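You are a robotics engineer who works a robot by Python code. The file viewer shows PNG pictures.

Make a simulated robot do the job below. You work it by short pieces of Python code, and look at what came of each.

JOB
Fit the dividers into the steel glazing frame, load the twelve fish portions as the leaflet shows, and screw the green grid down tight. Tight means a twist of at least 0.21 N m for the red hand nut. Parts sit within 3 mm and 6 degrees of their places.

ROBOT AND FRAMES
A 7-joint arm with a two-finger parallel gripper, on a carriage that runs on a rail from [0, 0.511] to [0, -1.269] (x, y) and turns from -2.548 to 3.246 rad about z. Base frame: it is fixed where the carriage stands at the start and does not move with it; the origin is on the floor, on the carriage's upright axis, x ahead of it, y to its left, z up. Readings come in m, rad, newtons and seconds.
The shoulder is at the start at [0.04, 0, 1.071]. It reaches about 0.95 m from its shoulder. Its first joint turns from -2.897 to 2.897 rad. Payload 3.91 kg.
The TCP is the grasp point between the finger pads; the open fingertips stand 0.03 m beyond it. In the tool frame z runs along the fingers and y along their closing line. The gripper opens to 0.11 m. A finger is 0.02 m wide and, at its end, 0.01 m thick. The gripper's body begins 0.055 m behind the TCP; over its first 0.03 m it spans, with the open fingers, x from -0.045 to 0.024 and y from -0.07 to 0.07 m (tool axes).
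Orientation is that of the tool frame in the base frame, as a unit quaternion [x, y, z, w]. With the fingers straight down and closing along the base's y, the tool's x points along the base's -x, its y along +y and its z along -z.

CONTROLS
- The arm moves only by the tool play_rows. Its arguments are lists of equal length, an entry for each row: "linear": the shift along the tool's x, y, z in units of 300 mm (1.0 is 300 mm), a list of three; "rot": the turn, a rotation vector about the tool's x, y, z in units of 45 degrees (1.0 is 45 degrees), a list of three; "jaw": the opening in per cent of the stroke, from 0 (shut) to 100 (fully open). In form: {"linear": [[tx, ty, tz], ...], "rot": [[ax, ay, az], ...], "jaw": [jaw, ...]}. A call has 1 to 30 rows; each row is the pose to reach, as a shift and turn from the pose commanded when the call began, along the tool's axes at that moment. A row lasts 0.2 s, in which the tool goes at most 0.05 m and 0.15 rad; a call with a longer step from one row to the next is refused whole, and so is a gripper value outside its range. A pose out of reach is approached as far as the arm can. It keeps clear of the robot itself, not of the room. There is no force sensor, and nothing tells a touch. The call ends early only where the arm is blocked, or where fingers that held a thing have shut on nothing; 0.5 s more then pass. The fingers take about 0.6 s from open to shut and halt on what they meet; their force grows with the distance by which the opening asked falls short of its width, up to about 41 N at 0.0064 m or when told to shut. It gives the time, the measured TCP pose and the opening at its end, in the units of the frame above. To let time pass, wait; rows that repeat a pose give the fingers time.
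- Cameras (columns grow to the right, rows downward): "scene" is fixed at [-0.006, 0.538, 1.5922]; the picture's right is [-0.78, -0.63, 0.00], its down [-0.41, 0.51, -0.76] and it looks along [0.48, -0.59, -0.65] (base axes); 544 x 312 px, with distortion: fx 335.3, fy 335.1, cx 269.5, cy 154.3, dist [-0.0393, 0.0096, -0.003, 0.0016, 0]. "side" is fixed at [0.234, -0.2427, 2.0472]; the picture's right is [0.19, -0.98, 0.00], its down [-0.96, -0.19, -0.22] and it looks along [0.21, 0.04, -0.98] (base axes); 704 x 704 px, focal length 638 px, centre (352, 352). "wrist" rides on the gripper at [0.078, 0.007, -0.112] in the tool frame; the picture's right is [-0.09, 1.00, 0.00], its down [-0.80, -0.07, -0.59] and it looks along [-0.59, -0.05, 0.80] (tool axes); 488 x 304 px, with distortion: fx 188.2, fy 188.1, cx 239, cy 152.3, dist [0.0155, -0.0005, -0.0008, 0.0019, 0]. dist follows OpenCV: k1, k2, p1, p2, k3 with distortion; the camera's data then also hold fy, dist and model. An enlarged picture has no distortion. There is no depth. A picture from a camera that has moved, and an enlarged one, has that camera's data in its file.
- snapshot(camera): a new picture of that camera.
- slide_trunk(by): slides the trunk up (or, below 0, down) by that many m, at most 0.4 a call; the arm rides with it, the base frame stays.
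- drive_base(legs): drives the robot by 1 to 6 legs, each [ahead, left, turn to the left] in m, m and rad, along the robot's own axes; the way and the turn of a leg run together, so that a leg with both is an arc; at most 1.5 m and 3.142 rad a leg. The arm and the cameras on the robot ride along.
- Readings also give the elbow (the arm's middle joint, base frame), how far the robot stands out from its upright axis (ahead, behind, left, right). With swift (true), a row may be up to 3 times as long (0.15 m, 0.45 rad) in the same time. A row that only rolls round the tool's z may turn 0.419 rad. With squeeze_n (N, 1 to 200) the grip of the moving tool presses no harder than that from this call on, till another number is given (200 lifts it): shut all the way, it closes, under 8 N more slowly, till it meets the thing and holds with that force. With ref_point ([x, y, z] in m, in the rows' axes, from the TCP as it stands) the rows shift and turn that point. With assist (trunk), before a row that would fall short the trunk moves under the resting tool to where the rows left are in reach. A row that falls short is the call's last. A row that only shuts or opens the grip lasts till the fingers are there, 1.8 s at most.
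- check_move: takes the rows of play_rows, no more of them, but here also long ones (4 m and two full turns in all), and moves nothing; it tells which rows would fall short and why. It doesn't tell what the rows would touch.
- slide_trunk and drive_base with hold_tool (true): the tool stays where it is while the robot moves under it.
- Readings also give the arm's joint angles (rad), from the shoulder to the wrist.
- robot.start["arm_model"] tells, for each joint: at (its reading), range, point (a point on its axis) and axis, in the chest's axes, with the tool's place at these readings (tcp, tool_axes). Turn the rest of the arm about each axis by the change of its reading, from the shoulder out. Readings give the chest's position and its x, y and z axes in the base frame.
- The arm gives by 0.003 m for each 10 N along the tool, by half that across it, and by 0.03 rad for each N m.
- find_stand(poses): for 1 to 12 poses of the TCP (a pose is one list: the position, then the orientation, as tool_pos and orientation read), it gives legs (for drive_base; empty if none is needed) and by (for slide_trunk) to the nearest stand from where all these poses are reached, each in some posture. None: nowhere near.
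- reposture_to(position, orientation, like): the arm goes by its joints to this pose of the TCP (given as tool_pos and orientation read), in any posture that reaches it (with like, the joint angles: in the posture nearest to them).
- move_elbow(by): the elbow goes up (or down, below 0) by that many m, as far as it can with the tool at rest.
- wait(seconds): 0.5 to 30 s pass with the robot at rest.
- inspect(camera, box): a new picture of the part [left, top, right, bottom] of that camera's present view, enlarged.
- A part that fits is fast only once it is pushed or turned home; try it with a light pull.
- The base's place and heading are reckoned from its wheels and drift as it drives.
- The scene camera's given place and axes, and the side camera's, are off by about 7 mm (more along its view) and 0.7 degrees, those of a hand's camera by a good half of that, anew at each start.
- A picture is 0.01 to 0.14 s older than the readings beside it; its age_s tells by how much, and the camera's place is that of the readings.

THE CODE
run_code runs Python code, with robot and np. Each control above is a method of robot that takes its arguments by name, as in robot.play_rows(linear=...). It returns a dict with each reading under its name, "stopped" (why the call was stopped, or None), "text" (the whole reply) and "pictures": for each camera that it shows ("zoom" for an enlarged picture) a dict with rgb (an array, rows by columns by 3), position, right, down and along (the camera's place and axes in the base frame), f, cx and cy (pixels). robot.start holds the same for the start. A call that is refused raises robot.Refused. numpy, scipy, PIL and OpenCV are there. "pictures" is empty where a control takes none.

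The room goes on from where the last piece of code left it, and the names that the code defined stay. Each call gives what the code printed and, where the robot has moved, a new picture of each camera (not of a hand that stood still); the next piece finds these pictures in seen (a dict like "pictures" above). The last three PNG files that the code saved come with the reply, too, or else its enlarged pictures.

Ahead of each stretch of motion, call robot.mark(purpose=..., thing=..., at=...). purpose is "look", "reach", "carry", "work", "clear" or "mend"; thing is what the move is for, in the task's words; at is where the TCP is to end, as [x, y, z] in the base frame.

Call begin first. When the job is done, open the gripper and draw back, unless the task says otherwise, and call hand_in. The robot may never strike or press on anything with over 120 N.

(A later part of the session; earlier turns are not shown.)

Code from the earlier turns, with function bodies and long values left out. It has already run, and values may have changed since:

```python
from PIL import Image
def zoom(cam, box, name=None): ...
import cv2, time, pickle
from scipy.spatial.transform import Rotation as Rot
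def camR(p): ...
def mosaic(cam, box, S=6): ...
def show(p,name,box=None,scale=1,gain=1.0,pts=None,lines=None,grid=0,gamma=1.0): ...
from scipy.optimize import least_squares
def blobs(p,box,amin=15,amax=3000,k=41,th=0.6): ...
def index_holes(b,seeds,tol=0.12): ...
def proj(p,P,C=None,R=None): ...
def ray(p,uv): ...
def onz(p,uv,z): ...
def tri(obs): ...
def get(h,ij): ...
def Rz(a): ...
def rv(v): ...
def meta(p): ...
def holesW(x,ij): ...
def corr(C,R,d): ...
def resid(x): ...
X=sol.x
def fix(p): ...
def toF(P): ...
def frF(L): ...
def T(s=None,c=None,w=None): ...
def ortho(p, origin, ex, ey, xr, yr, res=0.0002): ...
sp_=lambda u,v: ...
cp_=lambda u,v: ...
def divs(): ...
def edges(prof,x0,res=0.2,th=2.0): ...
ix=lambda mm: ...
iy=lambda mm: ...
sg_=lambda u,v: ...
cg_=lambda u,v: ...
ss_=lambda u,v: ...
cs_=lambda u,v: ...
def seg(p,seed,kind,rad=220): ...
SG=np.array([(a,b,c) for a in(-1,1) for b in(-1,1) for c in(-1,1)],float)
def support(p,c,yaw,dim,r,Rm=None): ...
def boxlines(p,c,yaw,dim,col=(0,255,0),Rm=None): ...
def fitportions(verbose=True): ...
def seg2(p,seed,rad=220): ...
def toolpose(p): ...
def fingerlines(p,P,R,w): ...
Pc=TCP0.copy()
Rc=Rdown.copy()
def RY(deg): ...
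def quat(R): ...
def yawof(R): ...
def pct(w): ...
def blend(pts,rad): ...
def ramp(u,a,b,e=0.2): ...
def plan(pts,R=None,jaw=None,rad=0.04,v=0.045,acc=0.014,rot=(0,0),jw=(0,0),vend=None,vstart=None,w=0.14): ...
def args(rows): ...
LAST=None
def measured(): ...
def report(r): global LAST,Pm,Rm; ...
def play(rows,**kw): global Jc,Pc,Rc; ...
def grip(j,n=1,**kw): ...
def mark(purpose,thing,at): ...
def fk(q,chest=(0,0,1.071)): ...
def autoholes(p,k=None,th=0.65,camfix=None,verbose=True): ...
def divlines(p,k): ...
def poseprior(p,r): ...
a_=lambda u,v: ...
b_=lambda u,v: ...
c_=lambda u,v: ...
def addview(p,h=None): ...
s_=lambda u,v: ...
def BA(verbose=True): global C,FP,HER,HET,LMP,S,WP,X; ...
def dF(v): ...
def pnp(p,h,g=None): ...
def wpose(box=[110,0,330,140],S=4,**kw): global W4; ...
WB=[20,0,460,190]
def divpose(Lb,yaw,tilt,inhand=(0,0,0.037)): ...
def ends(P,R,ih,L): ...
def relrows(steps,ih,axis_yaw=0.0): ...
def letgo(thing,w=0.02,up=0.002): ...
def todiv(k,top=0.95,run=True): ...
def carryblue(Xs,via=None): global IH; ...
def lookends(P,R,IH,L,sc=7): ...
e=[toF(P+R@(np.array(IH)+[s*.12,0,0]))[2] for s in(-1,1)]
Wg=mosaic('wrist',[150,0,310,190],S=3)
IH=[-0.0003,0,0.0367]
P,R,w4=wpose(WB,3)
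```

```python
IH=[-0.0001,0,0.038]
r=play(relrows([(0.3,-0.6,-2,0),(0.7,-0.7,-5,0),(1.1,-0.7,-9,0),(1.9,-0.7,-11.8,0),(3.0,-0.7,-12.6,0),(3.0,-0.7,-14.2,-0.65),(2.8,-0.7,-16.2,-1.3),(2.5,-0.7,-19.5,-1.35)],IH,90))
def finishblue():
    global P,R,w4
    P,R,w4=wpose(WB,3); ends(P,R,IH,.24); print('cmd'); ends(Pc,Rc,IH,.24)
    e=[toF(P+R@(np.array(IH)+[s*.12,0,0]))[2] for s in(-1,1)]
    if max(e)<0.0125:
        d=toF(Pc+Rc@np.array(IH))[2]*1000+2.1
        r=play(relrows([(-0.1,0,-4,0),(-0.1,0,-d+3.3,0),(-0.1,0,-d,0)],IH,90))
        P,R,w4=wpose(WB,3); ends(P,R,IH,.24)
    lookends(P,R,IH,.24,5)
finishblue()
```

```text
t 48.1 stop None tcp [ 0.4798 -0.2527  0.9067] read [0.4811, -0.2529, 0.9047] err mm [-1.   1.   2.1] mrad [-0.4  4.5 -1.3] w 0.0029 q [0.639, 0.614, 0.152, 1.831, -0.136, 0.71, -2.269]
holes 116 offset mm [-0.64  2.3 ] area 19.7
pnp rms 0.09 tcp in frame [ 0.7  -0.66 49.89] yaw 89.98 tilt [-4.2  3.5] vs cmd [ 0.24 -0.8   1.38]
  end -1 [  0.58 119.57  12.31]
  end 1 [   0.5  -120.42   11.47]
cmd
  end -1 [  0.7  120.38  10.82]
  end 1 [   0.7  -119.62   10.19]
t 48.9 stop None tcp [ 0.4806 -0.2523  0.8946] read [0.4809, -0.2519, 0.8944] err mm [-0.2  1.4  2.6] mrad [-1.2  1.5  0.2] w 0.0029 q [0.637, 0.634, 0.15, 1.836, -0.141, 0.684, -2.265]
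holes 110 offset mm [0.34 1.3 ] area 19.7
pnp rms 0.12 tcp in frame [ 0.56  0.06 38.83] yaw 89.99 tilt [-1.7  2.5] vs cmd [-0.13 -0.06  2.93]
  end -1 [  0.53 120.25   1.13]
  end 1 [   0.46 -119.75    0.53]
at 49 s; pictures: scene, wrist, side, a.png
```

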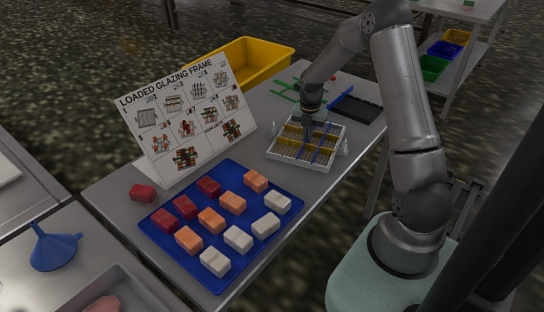

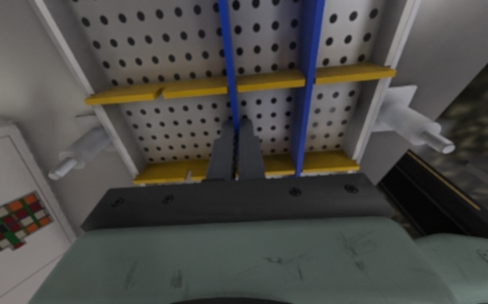

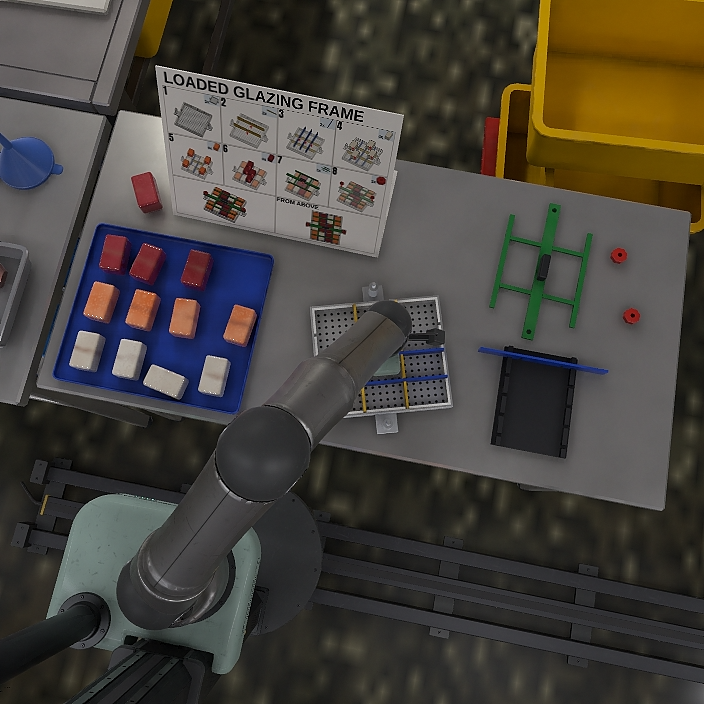

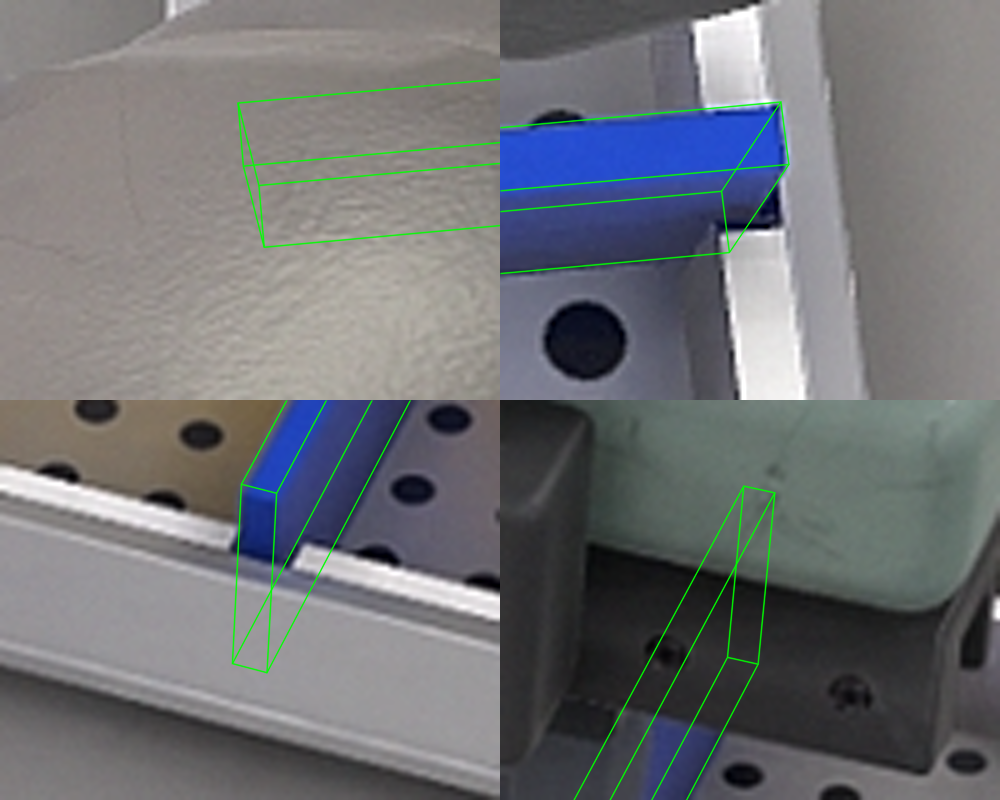

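```python
z=mosaic('wrist',[205,55,335,108]); show(z,'a.png',scale=1.8,gain=1.6)
z=mosaic('scene',[270,115,350,165]); show(z,'b.png',scale=3,gain=1.8)
```

```text
at 49 s; pictures: a.png, b.png
```

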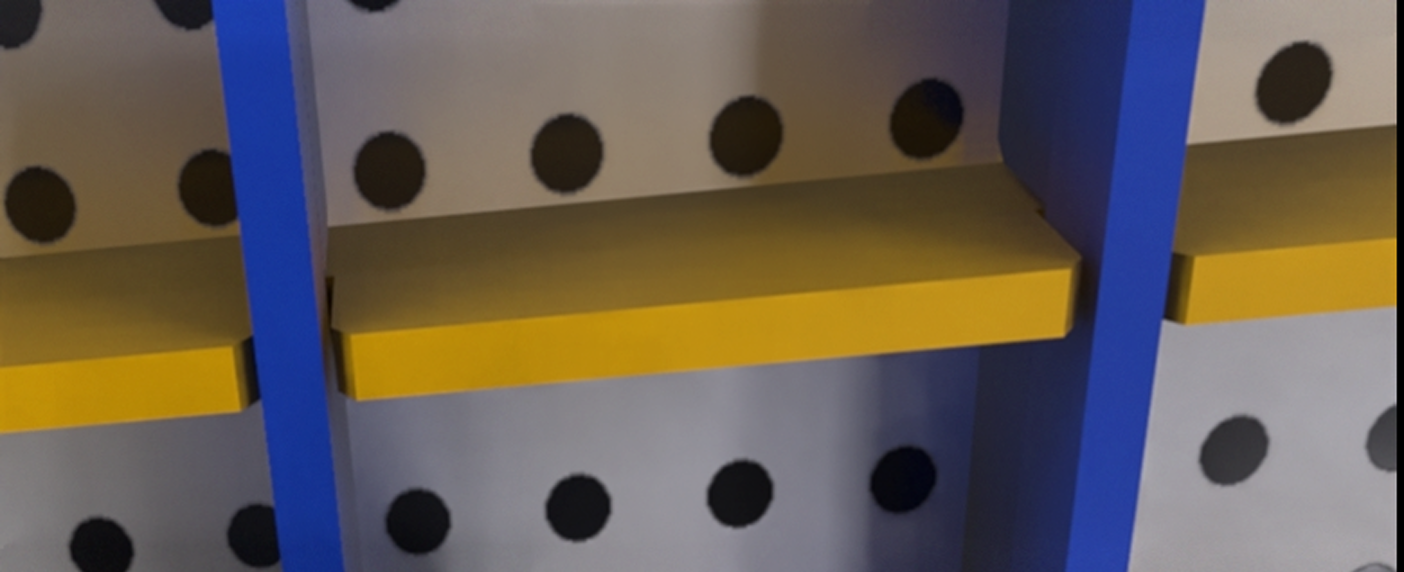

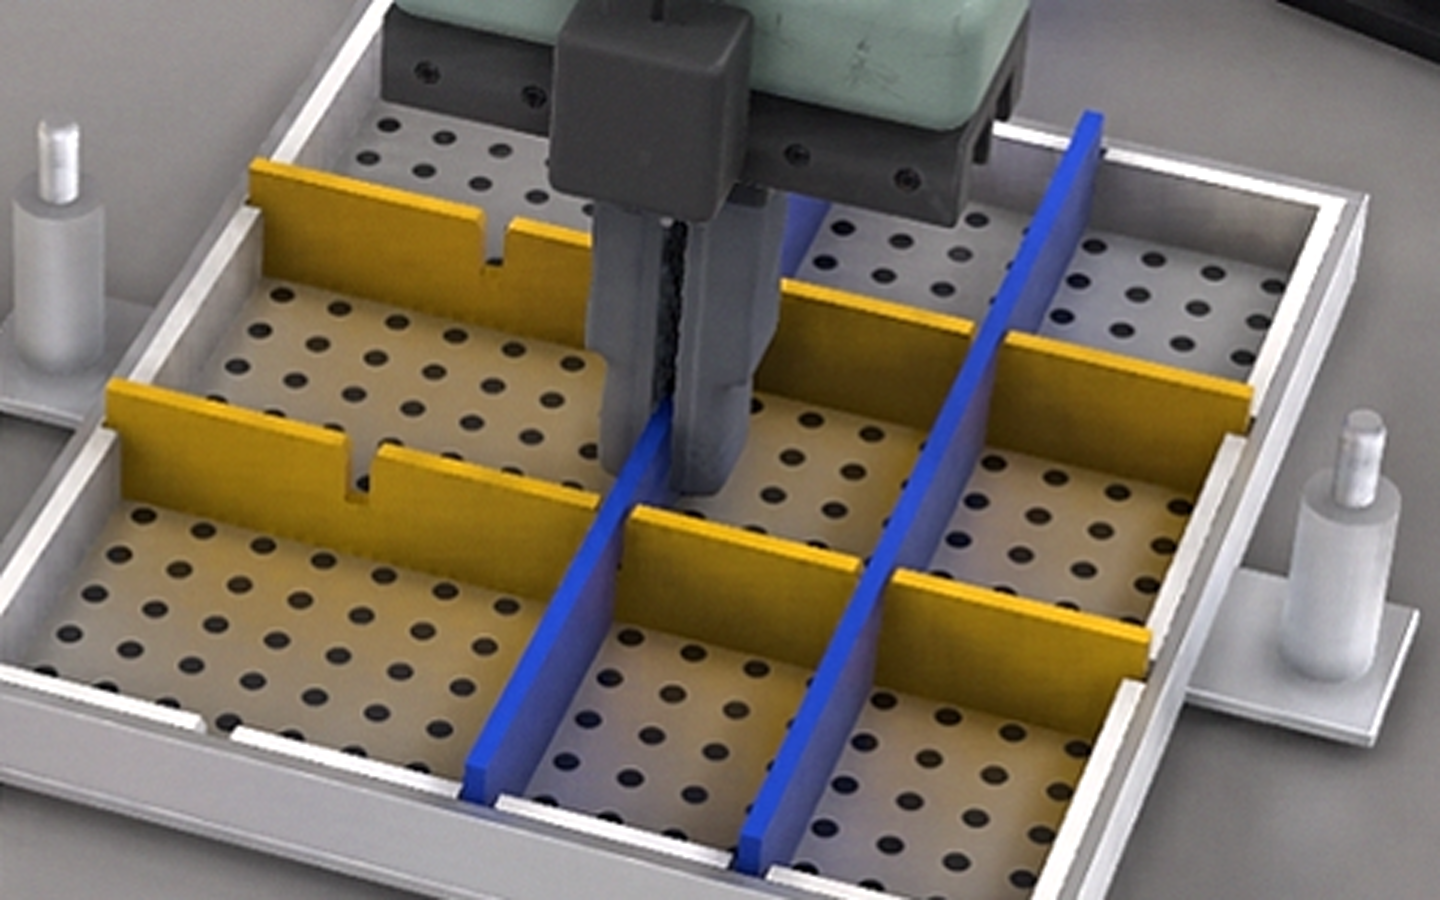

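```python
mark('work','blue divider',frF([0,0,0.038]))
r=play(relrows([(0,0.4,-2,0)],IH,90)); P,R,w4=wpose(WB,3); ends(P,R,IH,.24)
letgo('blue divider',up=0.004)
rows=todiv('b3',0.942,run=False); print(robot.check_move(**args(rows))['text'])
r=todiv('b3',0.942); print(r['text'])
Wg=mosaic('wrist',[150,0,310,190],S=3); show(Wg,'b.png',scale=1,gain=2,grid=50)
z=fix(mosaic('scene',[262,112,352,172]))
def seated(p): return sum([boxlines(p,frF([x,0,.013]),X[21],[.004,.24,.026]) for x in(-.051,0,.051)]+[boxlines(p,frF([0,y,.013]),X[21],[.207,.004,.026]) for y in(-.0395,.0395)],[])
show(z,'a.png',scale=3,gain=1.8,lines=seated(z))
```

```text
t 49.3 stop None tcp [ 0.4815 -0.2525  0.8949] read [0.4808, -0.252, 0.8943] err mm [1.  1.4 4.8] mrad [-1.  -2.8 -0.9] w 0.0029 q [0.639, 0.634, 0.15, 1.836, -0.14, 0.682, -2.265]
holes 109 offset mm [1.34 0.99] area 19.8
pnp rms 0.10 tcp in frame [ 0.5   0.02 38.81] yaw 89.99 tilt [-0.3  2.5] vs cmd [0.21 0.   4.91]
  end -1 [  0.52 120.22   1.11]
  end 1 [   0.47 -119.78    0.52]
t 49.9 stop None tcp [ 0.4806 -0.2519  0.8955] read [0.4801, -0.2531, 0.8943] err mm [0.1 2.  0.4] mrad [-0.9 -2.9  0.2] w 0.0201 q [0.641, 0.63, 0.152, 1.838, -0.14, 0.682, -2.267]
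every row is in reach
t 52.9 stop None tcp [ 0.5295 -0.5546  0.8957] read [0.5299, -0.5553, 0.8954] err mm [ 0.   0.2 -0.2] mrad [ 0.1 -3.8  0.4] w 0.0201 q [0.864, 1.339, 0.079, 0.396, -0.075, 1.407, -2.409]
time: 52.9
tool_pos: [0.5299, -0.5553, 0.8954]
orientation: [0.709, -0.705, 0.001, -0.002]
gripper_width: 0.0201
joint angles: [0.864, 1.339, 0.079, 0.396, -0.075, 1.407, -2.409]
elbow: [0.2889, -0.2831, 1.12]
joints allow a turn about the tool's z of: [5.411, -0.524]
trunk travel left (down, up): [-0.516, 0.074]
robot x, y, heading: [0.0016, -0.0009, -0.001]
stands out: [0.586, 0.209, 0.721, 1.479]
chest position: [-0.0011, -0.0001, 1.0719]
chest axes: [[1.0, 0.0, 0.0], [0.0, 1.0, 0.0], [0.0, 0.0, 1.0]]
at 53 s; pictures: scene, wrist, side, b.png, a.png
```

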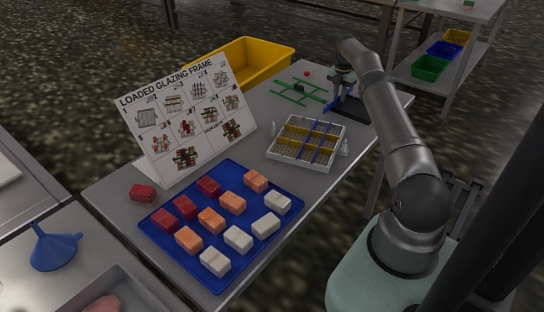

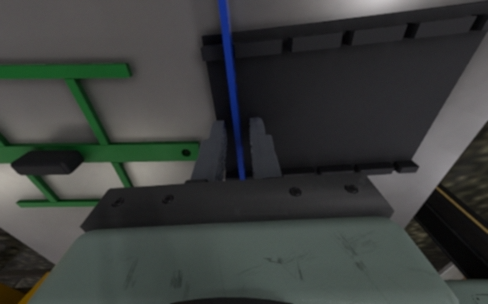

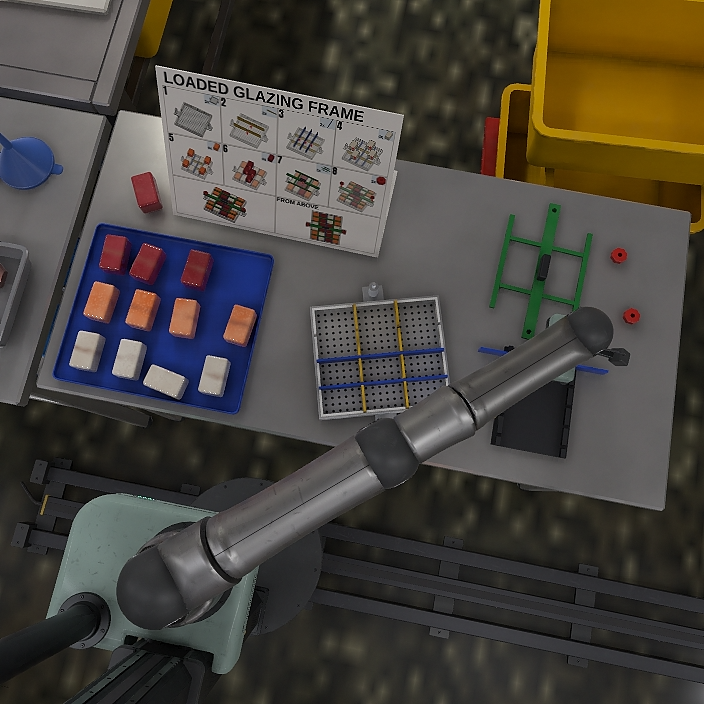

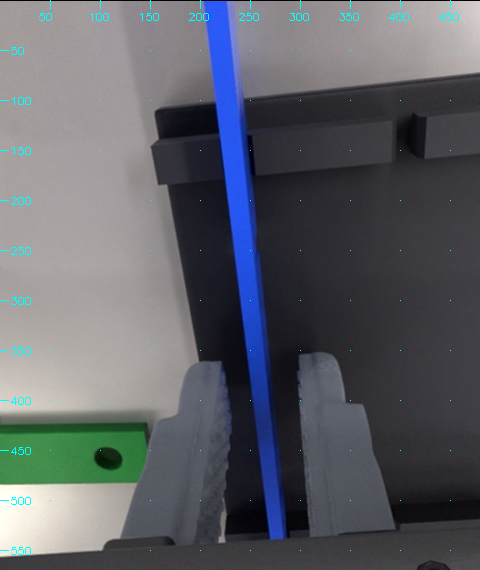

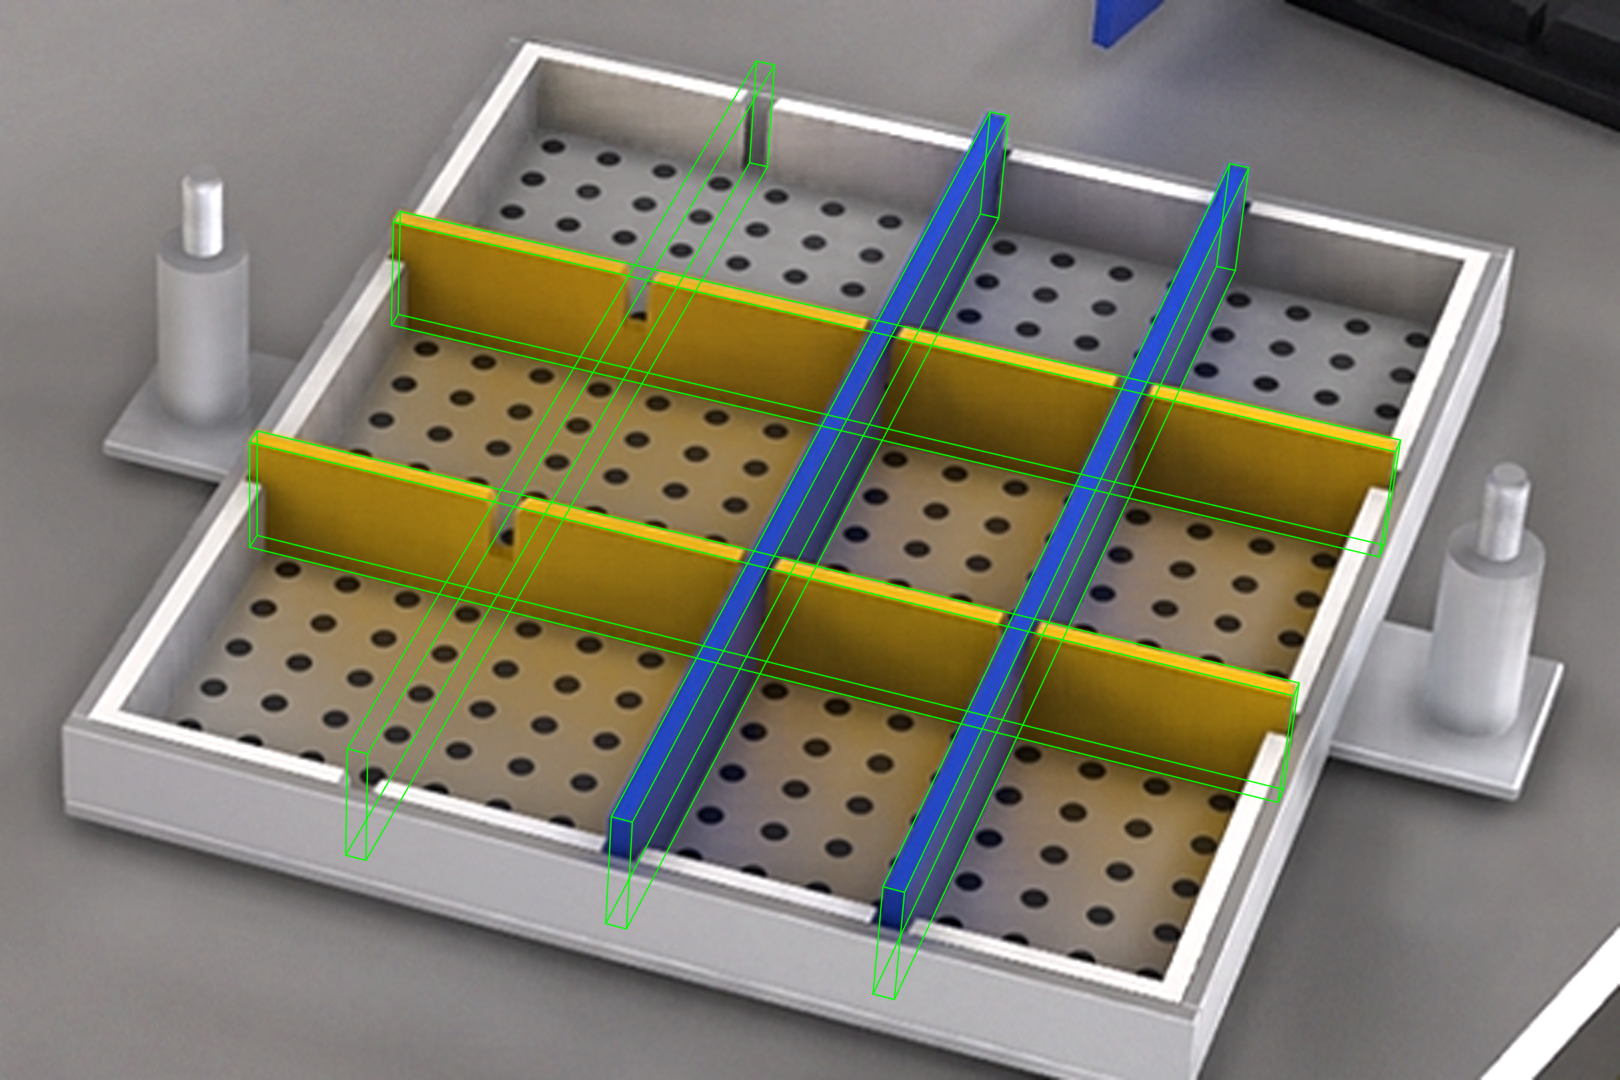

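```python
r=carryblue(0.051,via=[Pc[0],Pc[1],0.948])
IH=[-0.0001,0,0.0376]
P,R,w4=wpose(WB,3); ends(P,R,IH,.24); print('cmd'); ends(Pc,Rc,IH,.24); lookends(P,R,IH,.24)
```

```text
t 53.5 stop None tcp [ 0.53   -0.5544  0.8955] read [0.5303, -0.555, 0.8952] err mm [ 0.5  0.5 -0.4] mrad [-0.  -3.9  0.4] w 0.003 q [0.862, 1.339, 0.079, 0.396, -0.075, 1.407, -2.409]
t 56.6 stop None tcp [ 0.5295 -0.2412  0.9236] read [0.5302, -0.241, 0.9225] err mm [ 0.  -0.3 -0.5] mrad [-0.9  1.   1.7] w 0.003 q [0.552, 0.651, 0.136, 1.695, -0.14, 0.792, -2.204]
holes 96 offset mm [-0.88  0.54] area 20.1
pnp rms 0.10 tcp in frame [51.84 -2.29 67.28] yaw 90.12 tilt [ -2.3 -19.2] vs cmd [ 1.05 -0.59 -0.73]
  end -1 [ 51.49 117.07  27.38]
  end 1 [  52.01 -122.89   31.98]
cmd
  end -1 [ 51.   117.86  27.9 ]
  end 1 [  51.   -122.09   32.92]
at 57 s; pictures: scene, wrist, side, a.png
```

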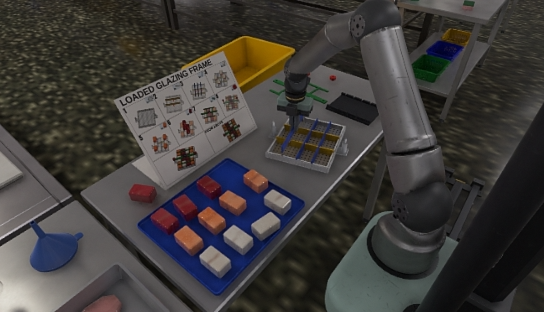

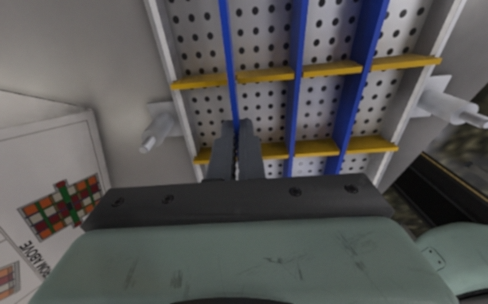

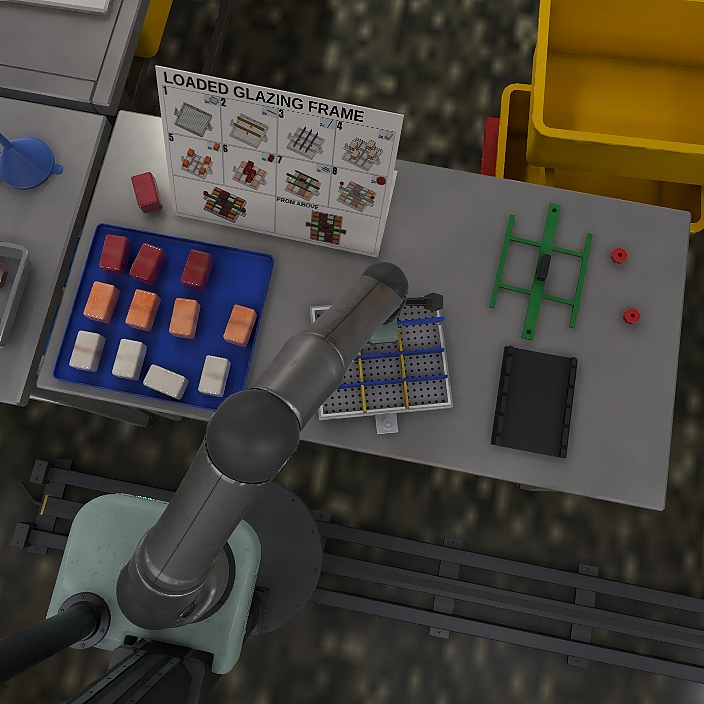

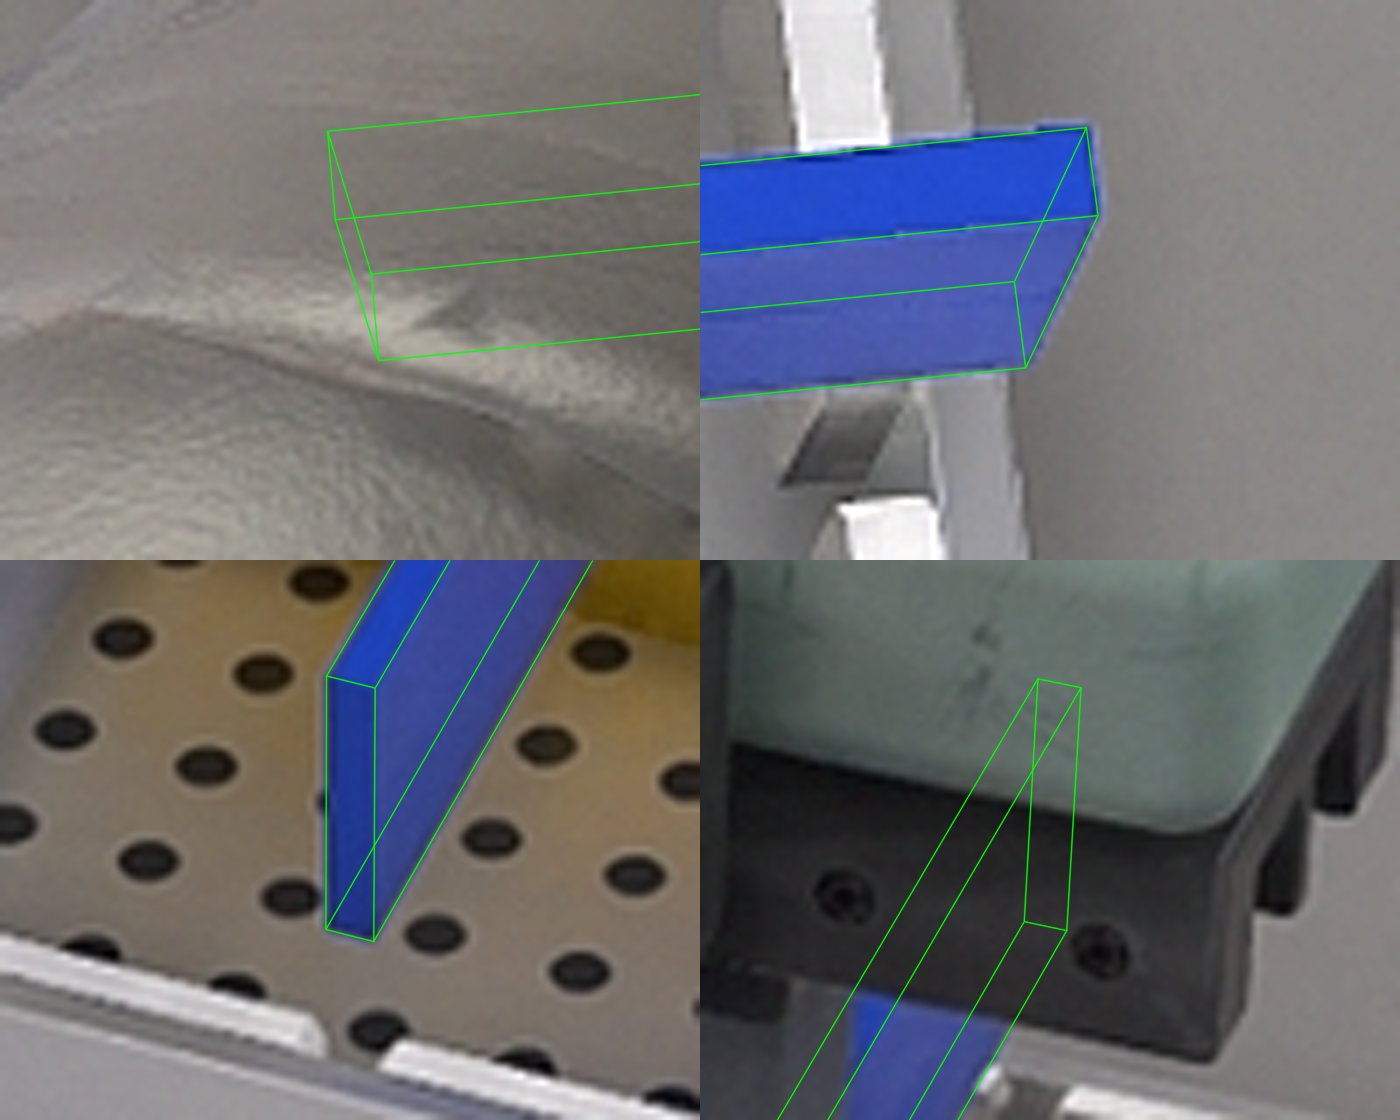

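```python
r=play(relrows([(0.4,0.3,-2.3,0.05),(1.0,0.4,-5.5,0.15),(1.6,0.3,-10,0.15),(2.4,0.3,-13.0,0.15),(3.5,0.3,-13.8,0.15),(3.5,0.3,-15.4,-0.5),(3.3,0.3,-17.4,-1.1),(3.0,0.3,-20.7,-1.15)],IH,90))
finishblue()
```

```text
t 58.5 stop None tcp [ 0.5288 -0.2382  0.9046] read [0.5289, -0.2379, 0.9024] err mm [0.2 0.6 1.1] mrad [-0.8  0.6  1.7] w 0.003 q [0.559, 0.686, 0.145, 1.702, -0.134, 0.764, -2.21]
holes 87 offset mm [-0.51  0.8 ] area 20.5
pnp rms 0.11 tcp in frame [51.44  0.94 47.44] yaw 90.12 tilt [-0.9  0.2] vs cmd [0.68 0.32 0.13]
  end -1 [ 51.16 121.04   9.86]
  end 1 [  51.66 -118.96    9.81]
cmd
  end -1 [ 50.7  120.89   9.6 ]
  end 1 [  50.7  -119.11    9.81]
t 59.3 stop None tcp [ 0.529  -0.2388  0.8951] read [0.5283, -0.2389, 0.8932] err mm [0.4 0.1 3.4] mrad [ 3.7 -1.6  2.6] w 0.003 q [0.562, 0.703, 0.145, 1.7, -0.136, 0.747, -2.211]
holes 84 offset mm [-0.01  1.39] area 20.4
pnp rms 0.11 tcp in frame [51.09 -0.29 37.89] yaw 90.14 tilt [0.  1.7] vs cmd [ 0.66 -0.86  2.39]
  end -1 [ 50.79 119.87   0.49]
  end 1 [  51.39 -120.12    0.09]
at 59 s; pictures: scene, wrist, side, a.png
```

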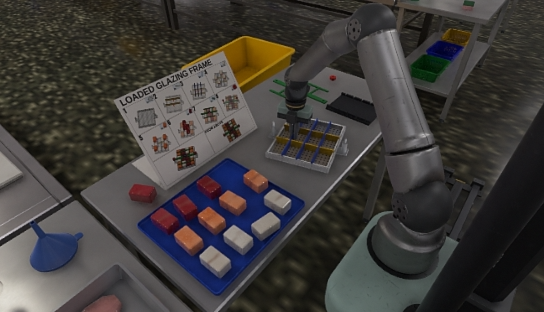

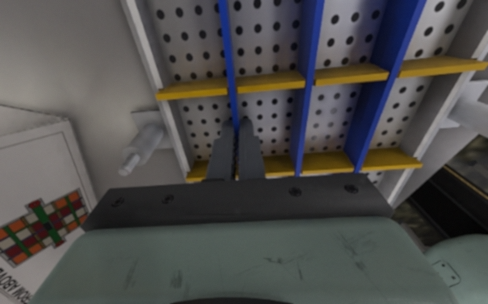

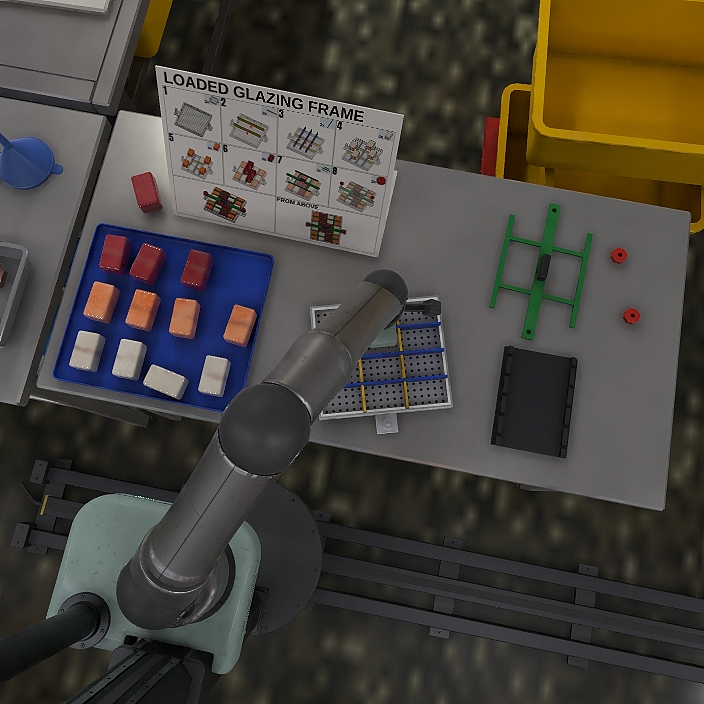

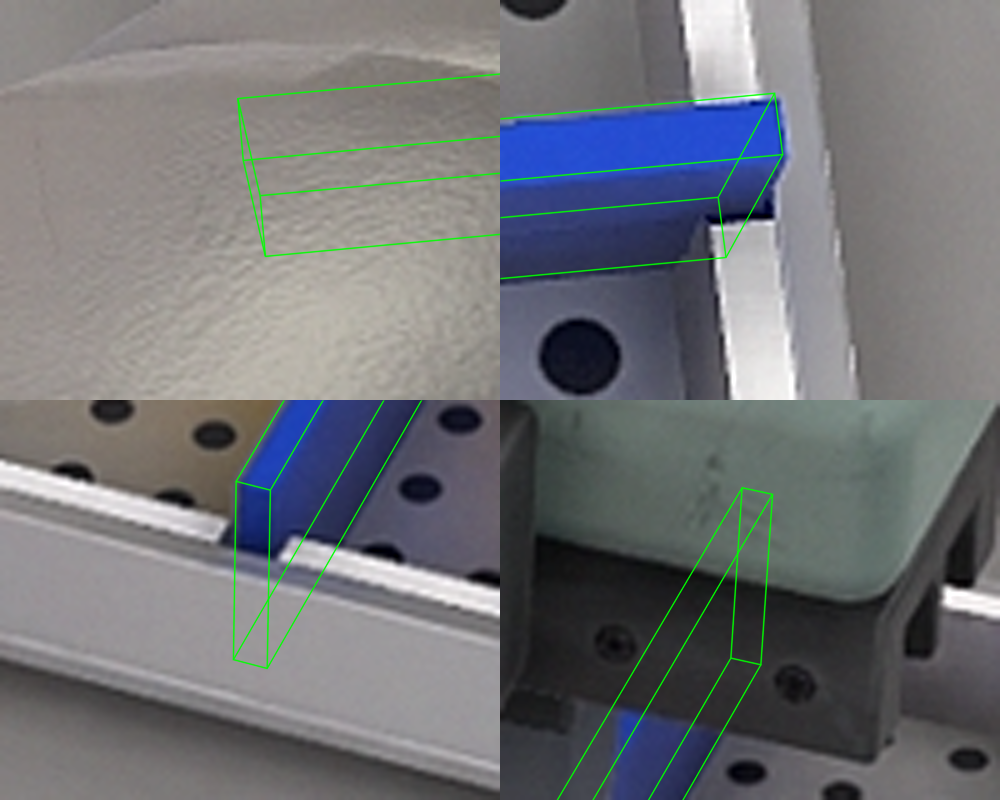

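```python
PO=fitportions()
FY=np.degrees(X[21])
letgo('blue divider')
DEPTH=0.0085
def toportion(k,psi,opening,top=0.965,depth=DEPTH,run=True,via=None,dz=0.0):
    x=PO[k]; ztop=(ZTRAY if k!='r4' else ZTRAY-0.004)+0.036
    G=np.array([x[0],x[1],ztop-depth+0.030+dz])-OFFT
    yaw=np.degrees(x[3]); yaw+=90*np.round((psi-yaw)/90)
    pts=[[Pc[0],Pc[1],top]]+([via] if via is not None else [])+[[G[0],G[1],top],G]
    rad=[(top-Pc[2]-0.016,0.07)]+([0.08] if via is not None else [])+[(0.07,top-G[2]-0.016)]
    rows=plan(pts,RY(yaw),pct(opening),rad=rad,rot=(0.03,0.035),jw=(0.04,0.1),vend=(0.015,0.009))
    if not run: return rows
    mark('reach',{'w':'white','o':'orange','r':'red'}[k[0]]+' fish portion',G); return play(rows)
ZTRAY=np.median([x[2] for k,x in PO.items() if k!='r4'])-0.018; print(ZTRAY)
OFFT=np.array([0.0,-0.0003,0.0])
r=toportion('w2',79,0.056)
Wg=mosaic('wrist',[140,20,340,190],S=3); wg=fix(Wg); x=PO['w2']
show(Wg,'a.png',scale=2,gain=1.2,grid=50,lines=boxlines(wg,x[:3],x[3],[.07,.042,.036]))
z=fix(mosaic('scene',[230,185,320,245])); P,R=poseprior(Wg,LAST); show(z,'b.png',scale=2.5,gain=1.5,lines=fingerlines(z,P,R,.056))
```

```text
w1 [0.3821 0.0429 0.8724] 0.2 [69.5 41.7 35.9  4.9] 0.59
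w2 [0.3538 0.129  0.8725] 78.8 [69.9 42.  36.6  5.5] 0.76
w3 [0.3821 0.2069 0.8722] 0.0 [69.9 42.  36.   5.3] 0.59
w4 [0.382  0.2889 0.8721] 0.1 [69.8 41.7 35.9  4.9] 0.53
o1 [0.4861 0.0179 0.8721] -5.8 [69.9 42.3 37.   5.3] 1.01
o2 [0.4801 0.125  0.8719] 3.1 [70.4 42.3 36.9  5.5] 0.4
o3 [0.4801 0.207  0.872 ] -2.7 [70.3 42.1 36.8  5.3] 2.63
o4 [0.48  0.289 0.872] -2.9 [70.2 42.2 37.1  5.4] 0.49
r1 [0.578  0.125  0.8721] -2.9 [70.3 42.3 37.1  5.4] 0.51
r2 [0.5717 0.222  0.8724] -9.4 [70.7 42.2 37.2  5.5] 2.16
r3 [0.5779 0.289  0.8723] 3.2 [70.4 42.2 37.1  5.5] 0.6
r4 [0.7187 0.2648 0.8681] 28.4 [68.8 40.5 35.8  4.3] 1.0
t 59.9 stop None tcp [ 0.528  -0.2409  0.8952] read [0.5289, -0.2387, 0.8942] err mm [-0.6 -2.   0.5] mrad [ 2.2 -1.1  1.3] w 0.0197 q [0.564, 0.702, 0.147, 1.702, -0.136, 0.747, -2.213]
0.8541055019656439
t 63.5 stop None tcp [0.3538 0.131  0.9128] read [0.3531, 0.1303, 0.9124] err mm [-0.1  1.7  1.2] mrad [-2.  -1.3  0.4] w 0.0561 q [-0.166, 0.307, 0.25, 2.388, -0.175, 0.461, -0.813]
at 64 s; pictures: scene, wrist, side, a.png, b.png
```

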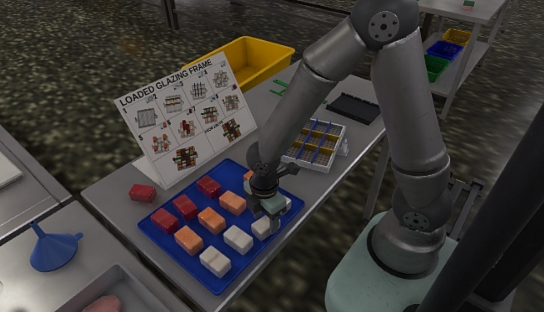

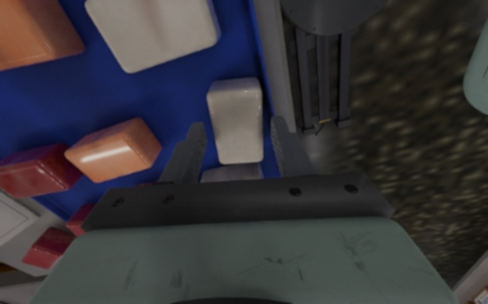

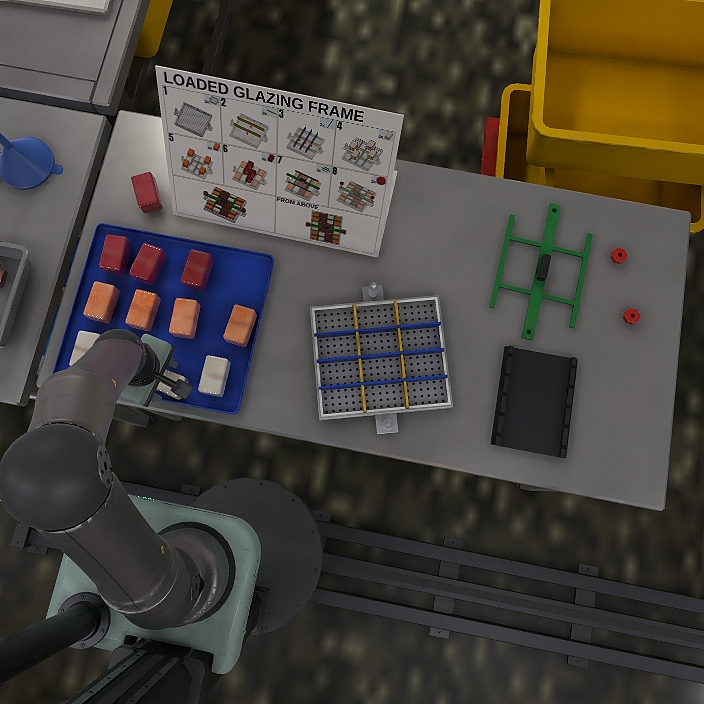

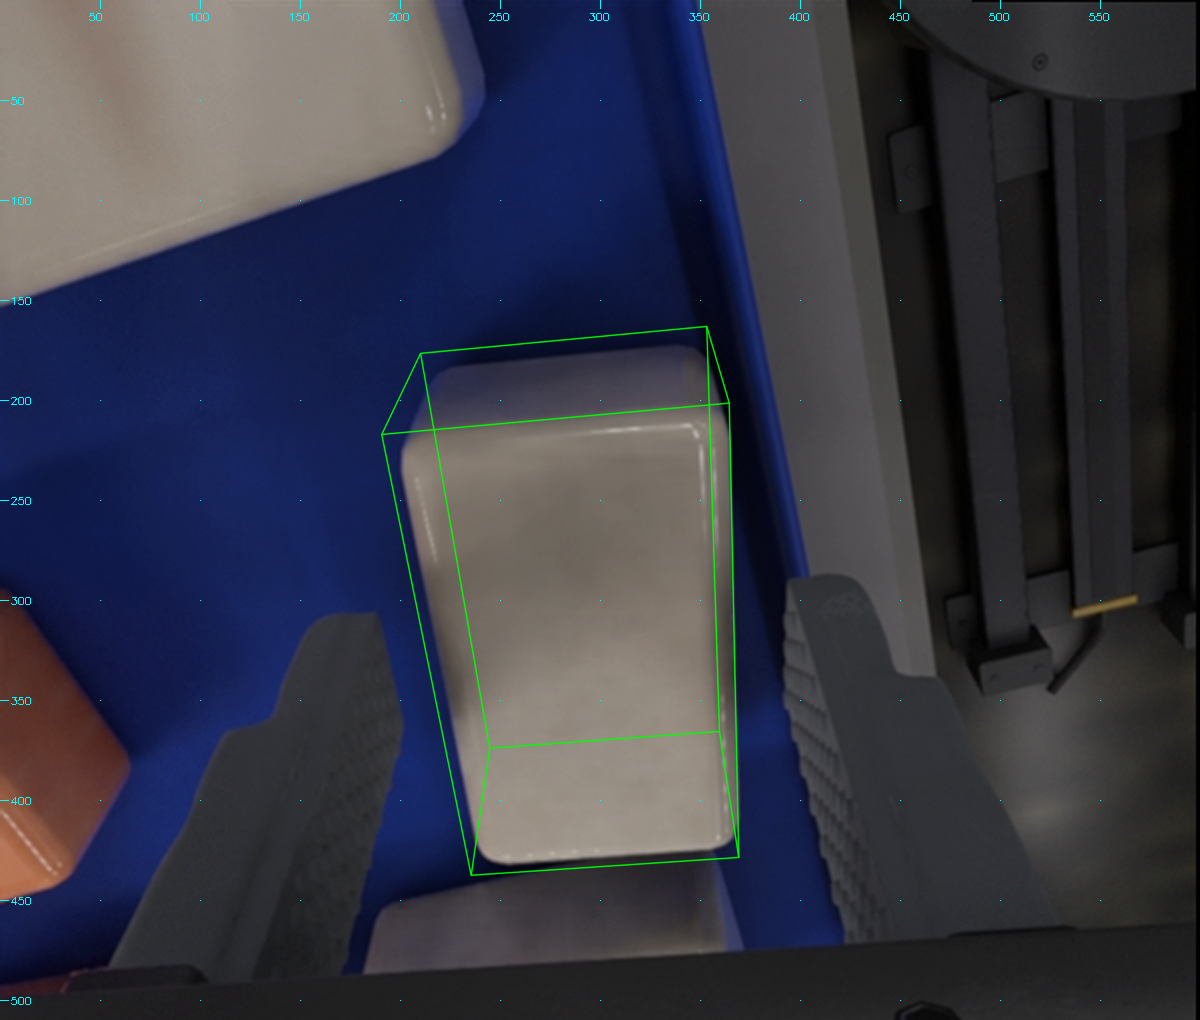

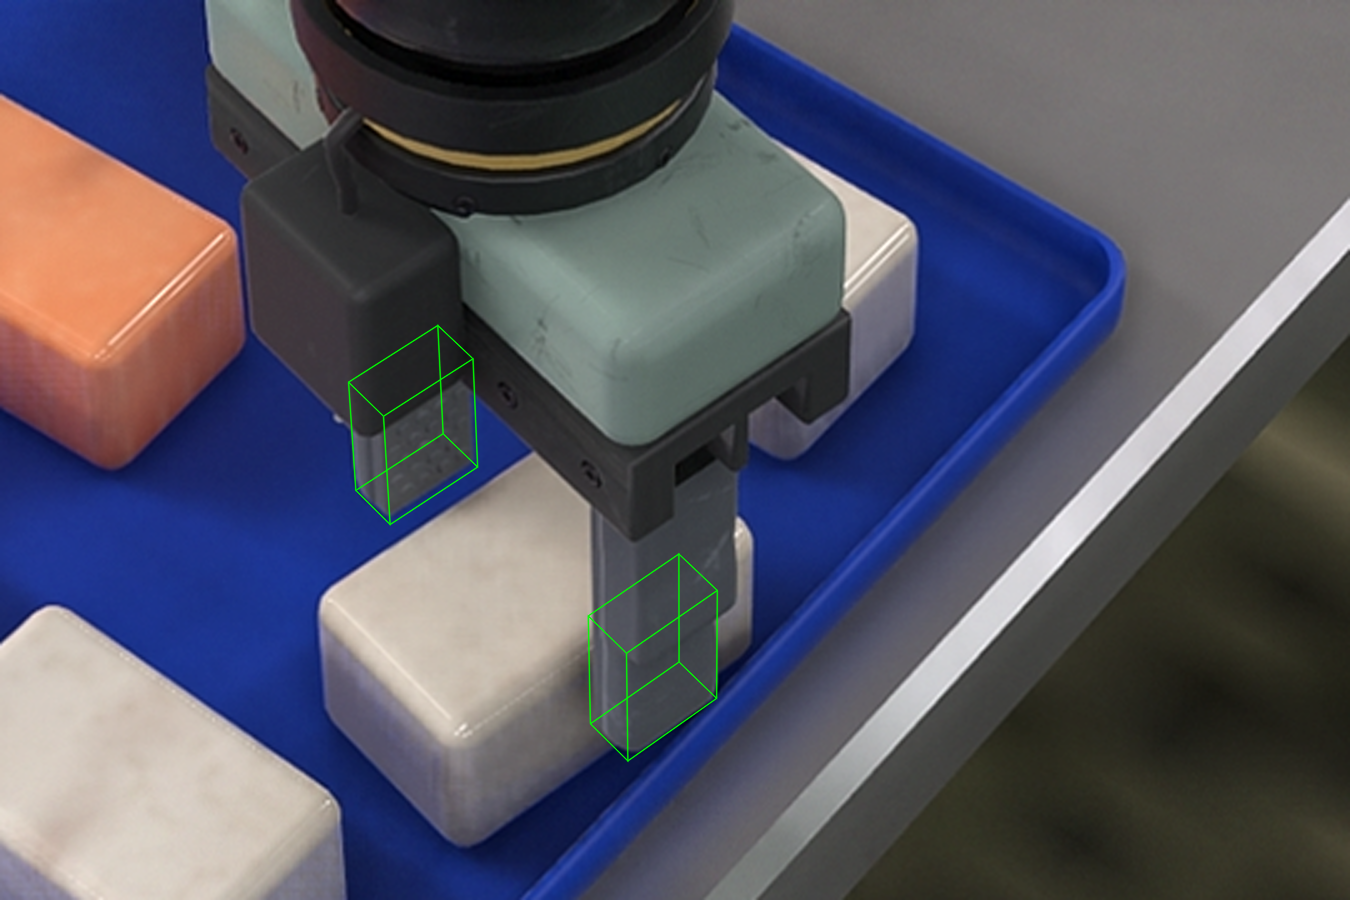

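```python
_g=np.array([(np.cos(a)*np.cos(b),np.sin(a)*np.cos(b),np.sin(b)) for a in np.linspace(0,np.pi/2,9) for b in np.linspace(0,np.pi/2,9)])
def rbox(dim,r): return np.concatenate([s*(np.array(dim)/2-r+r*_g) for s in SG])
PBOX=rbox([.07,.042,.036],.005)
def toolcam(p):
    q=dict(p); q.update(position=HET,right=HER[:,0],down=HER[:,1],along=HER[:,2]); return q
def edgefit(ps,cloud,c,Rm,sig=(.004,.004,.004,.004,.004,.05),rng=(9,5,3,3),excl=None,name=None,scale=2):
    ims=[cv2.GaussianBlur(np.sqrt(p['rgb'].astype(np.float32)+5),(0,0),0.8) for p in ps]; d=np.zeros(6); c=np.array(c,float)
    tf=lambda d,L:L@(rv(d[3:])@Rm).T+c+d[:3]
    for k in rng:
        obs=[]
        for pi,(p,im) in enumerate(zip(ps,ims)):
            uv=proj(p,tf(d,cloud)); idx=cv2.convexHull(uv.astype(np.float32),returnPoints=False)[:,0]; mid=uv.mean(0)
            for a,b in zip(idx,np.roll(idx,-1)):
                e=uv[b]-uv[a]; l=np.linalg.norm(e)
                if l<12: continue
                n=np.array([e[1],-e[0]])/l; n*=np.sign(n@(uv[a]-mid))
                for t in (np.arange(int(l/6))+0.5)/int(l/6):
                    L=cloud[a]*(1-t)+cloud[b]*t
                    if excl is not None and excl(pi,tf(d,L)): continue
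                    u=proj(p,tf(d,L)); s=np.arange(-k-1,k+1.01,0.25)
                    q=u+s[:,None,None]*n+np.arange(-2,3)[None,:,None]*e/l-0.5
                    if q.min()<0 or q[...,0].max()>im.shape[1]-1 or q[...,1].max()>im.shape[0]-1: continue
                    pr=cv2.remap(im,q[...,0].astype(np.float32),q[...,1].astype(np.float32),cv2.INTER_LINEAR).mean(1)
                    g=np.linalg.norm(pr[8:]-pr[:-8],axis=1); j=g.argmax()
                    if g[j]<0.25 or j==0 or j==len(g)-1: continue
                    obs.append((pi,L,n,u+s[j+4]*n))
        def f(d):
            out=[]
            for pi,p in enumerate(ps):
                o=[x for x in obs if x[0]==pi]
                if o: out.append(((proj(p,tf(d,np.array([x[1] for x in o])))-np.array([x[3] for x in o]))*np.array([x[2] for x in o])).sum(1)/2.0)
            return np.concatenate(out+[d/np.array(sig)])
        s_=least_squares(f,d,x_scale=.001,loss='soft_l1',f_scale=0.4); d=s_.x
    if name:
        Image.fromarray(np.vstack([cv2.copyMakeBorder(im_,0,0,0,max(int(q['rgb'].shape[1]*scale) for q in ps)+2-im_.shape[1],0) for im_ in [show(p,None,scale=scale,gain=1.4,pts=[x[3] for x in obs if x[0]==pi],lines=[(a,b) for h in [cv2.convexHull(proj(p,tf(d,cloud)).astype(np.float32))[:,0]] for a,b in zip(h,np.roll(h,-1,0))]) for pi,p in enumerate(ps)]])).save(name)
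    return c+d[:3],rv(d[3:])@Rm,np.median(np.abs(s_.fun[:-6]))*2,len(obs)
def inhand(length_grip,c=(0,0,0.0395),closed=True,name=None,scale=1.5):
    p=toolcam(mosaic('wrist',[158,70,320,171],S=3) if length_grip else mosaic('wrist',[158,70,320,171],S=3))
    Rm=Rz(np.pi/2) if length_grip else np.eye(3)
    ex=(lambda pi,Q:abs(Q[1])>(0.031 if length_grip else 0.017) and Q[0]<0.016) if closed else None
    c,R_,e,n=edgefit([p],PBOX,c,Rm,sig=(.004,.004,.003,.006,.006,.03),excl=ex,name=name,scale=scale)
    print('in hand',(c*1000).round(2),'rot mrad',(Rot.from_matrix(R_@Rm.T).as_rotvec()*1000).round(1),'med px %.2f'%e,n); return c,R_
inhand(False,closed=False,name='a.png')
r=grip(0,squeeze_n=15)
ih,ihR=inhand(False,name='b.png')
```

```text
in hand [ 0.72  0.14 40.63] rot mrad [ 0.5  0.1 -3.6] med px 0.03 106
t 65.2 stop None tcp [0.3538 0.1309 0.9127] read [0.3532, 0.1303, 0.9123] err mm [-0.   1.6  1.1] mrad [-2.  -1.   0.3] w 0.0405 q [-0.166, 0.307, 0.25, 2.388, -0.175, 0.461, -0.813]
in hand [ 0.32 -0.04 41.19] rot mrad [-0.2 -2.1 -5.3] med px 0.73 58
at 65 s; pictures: scene, wrist, side, a.png, b.png
```

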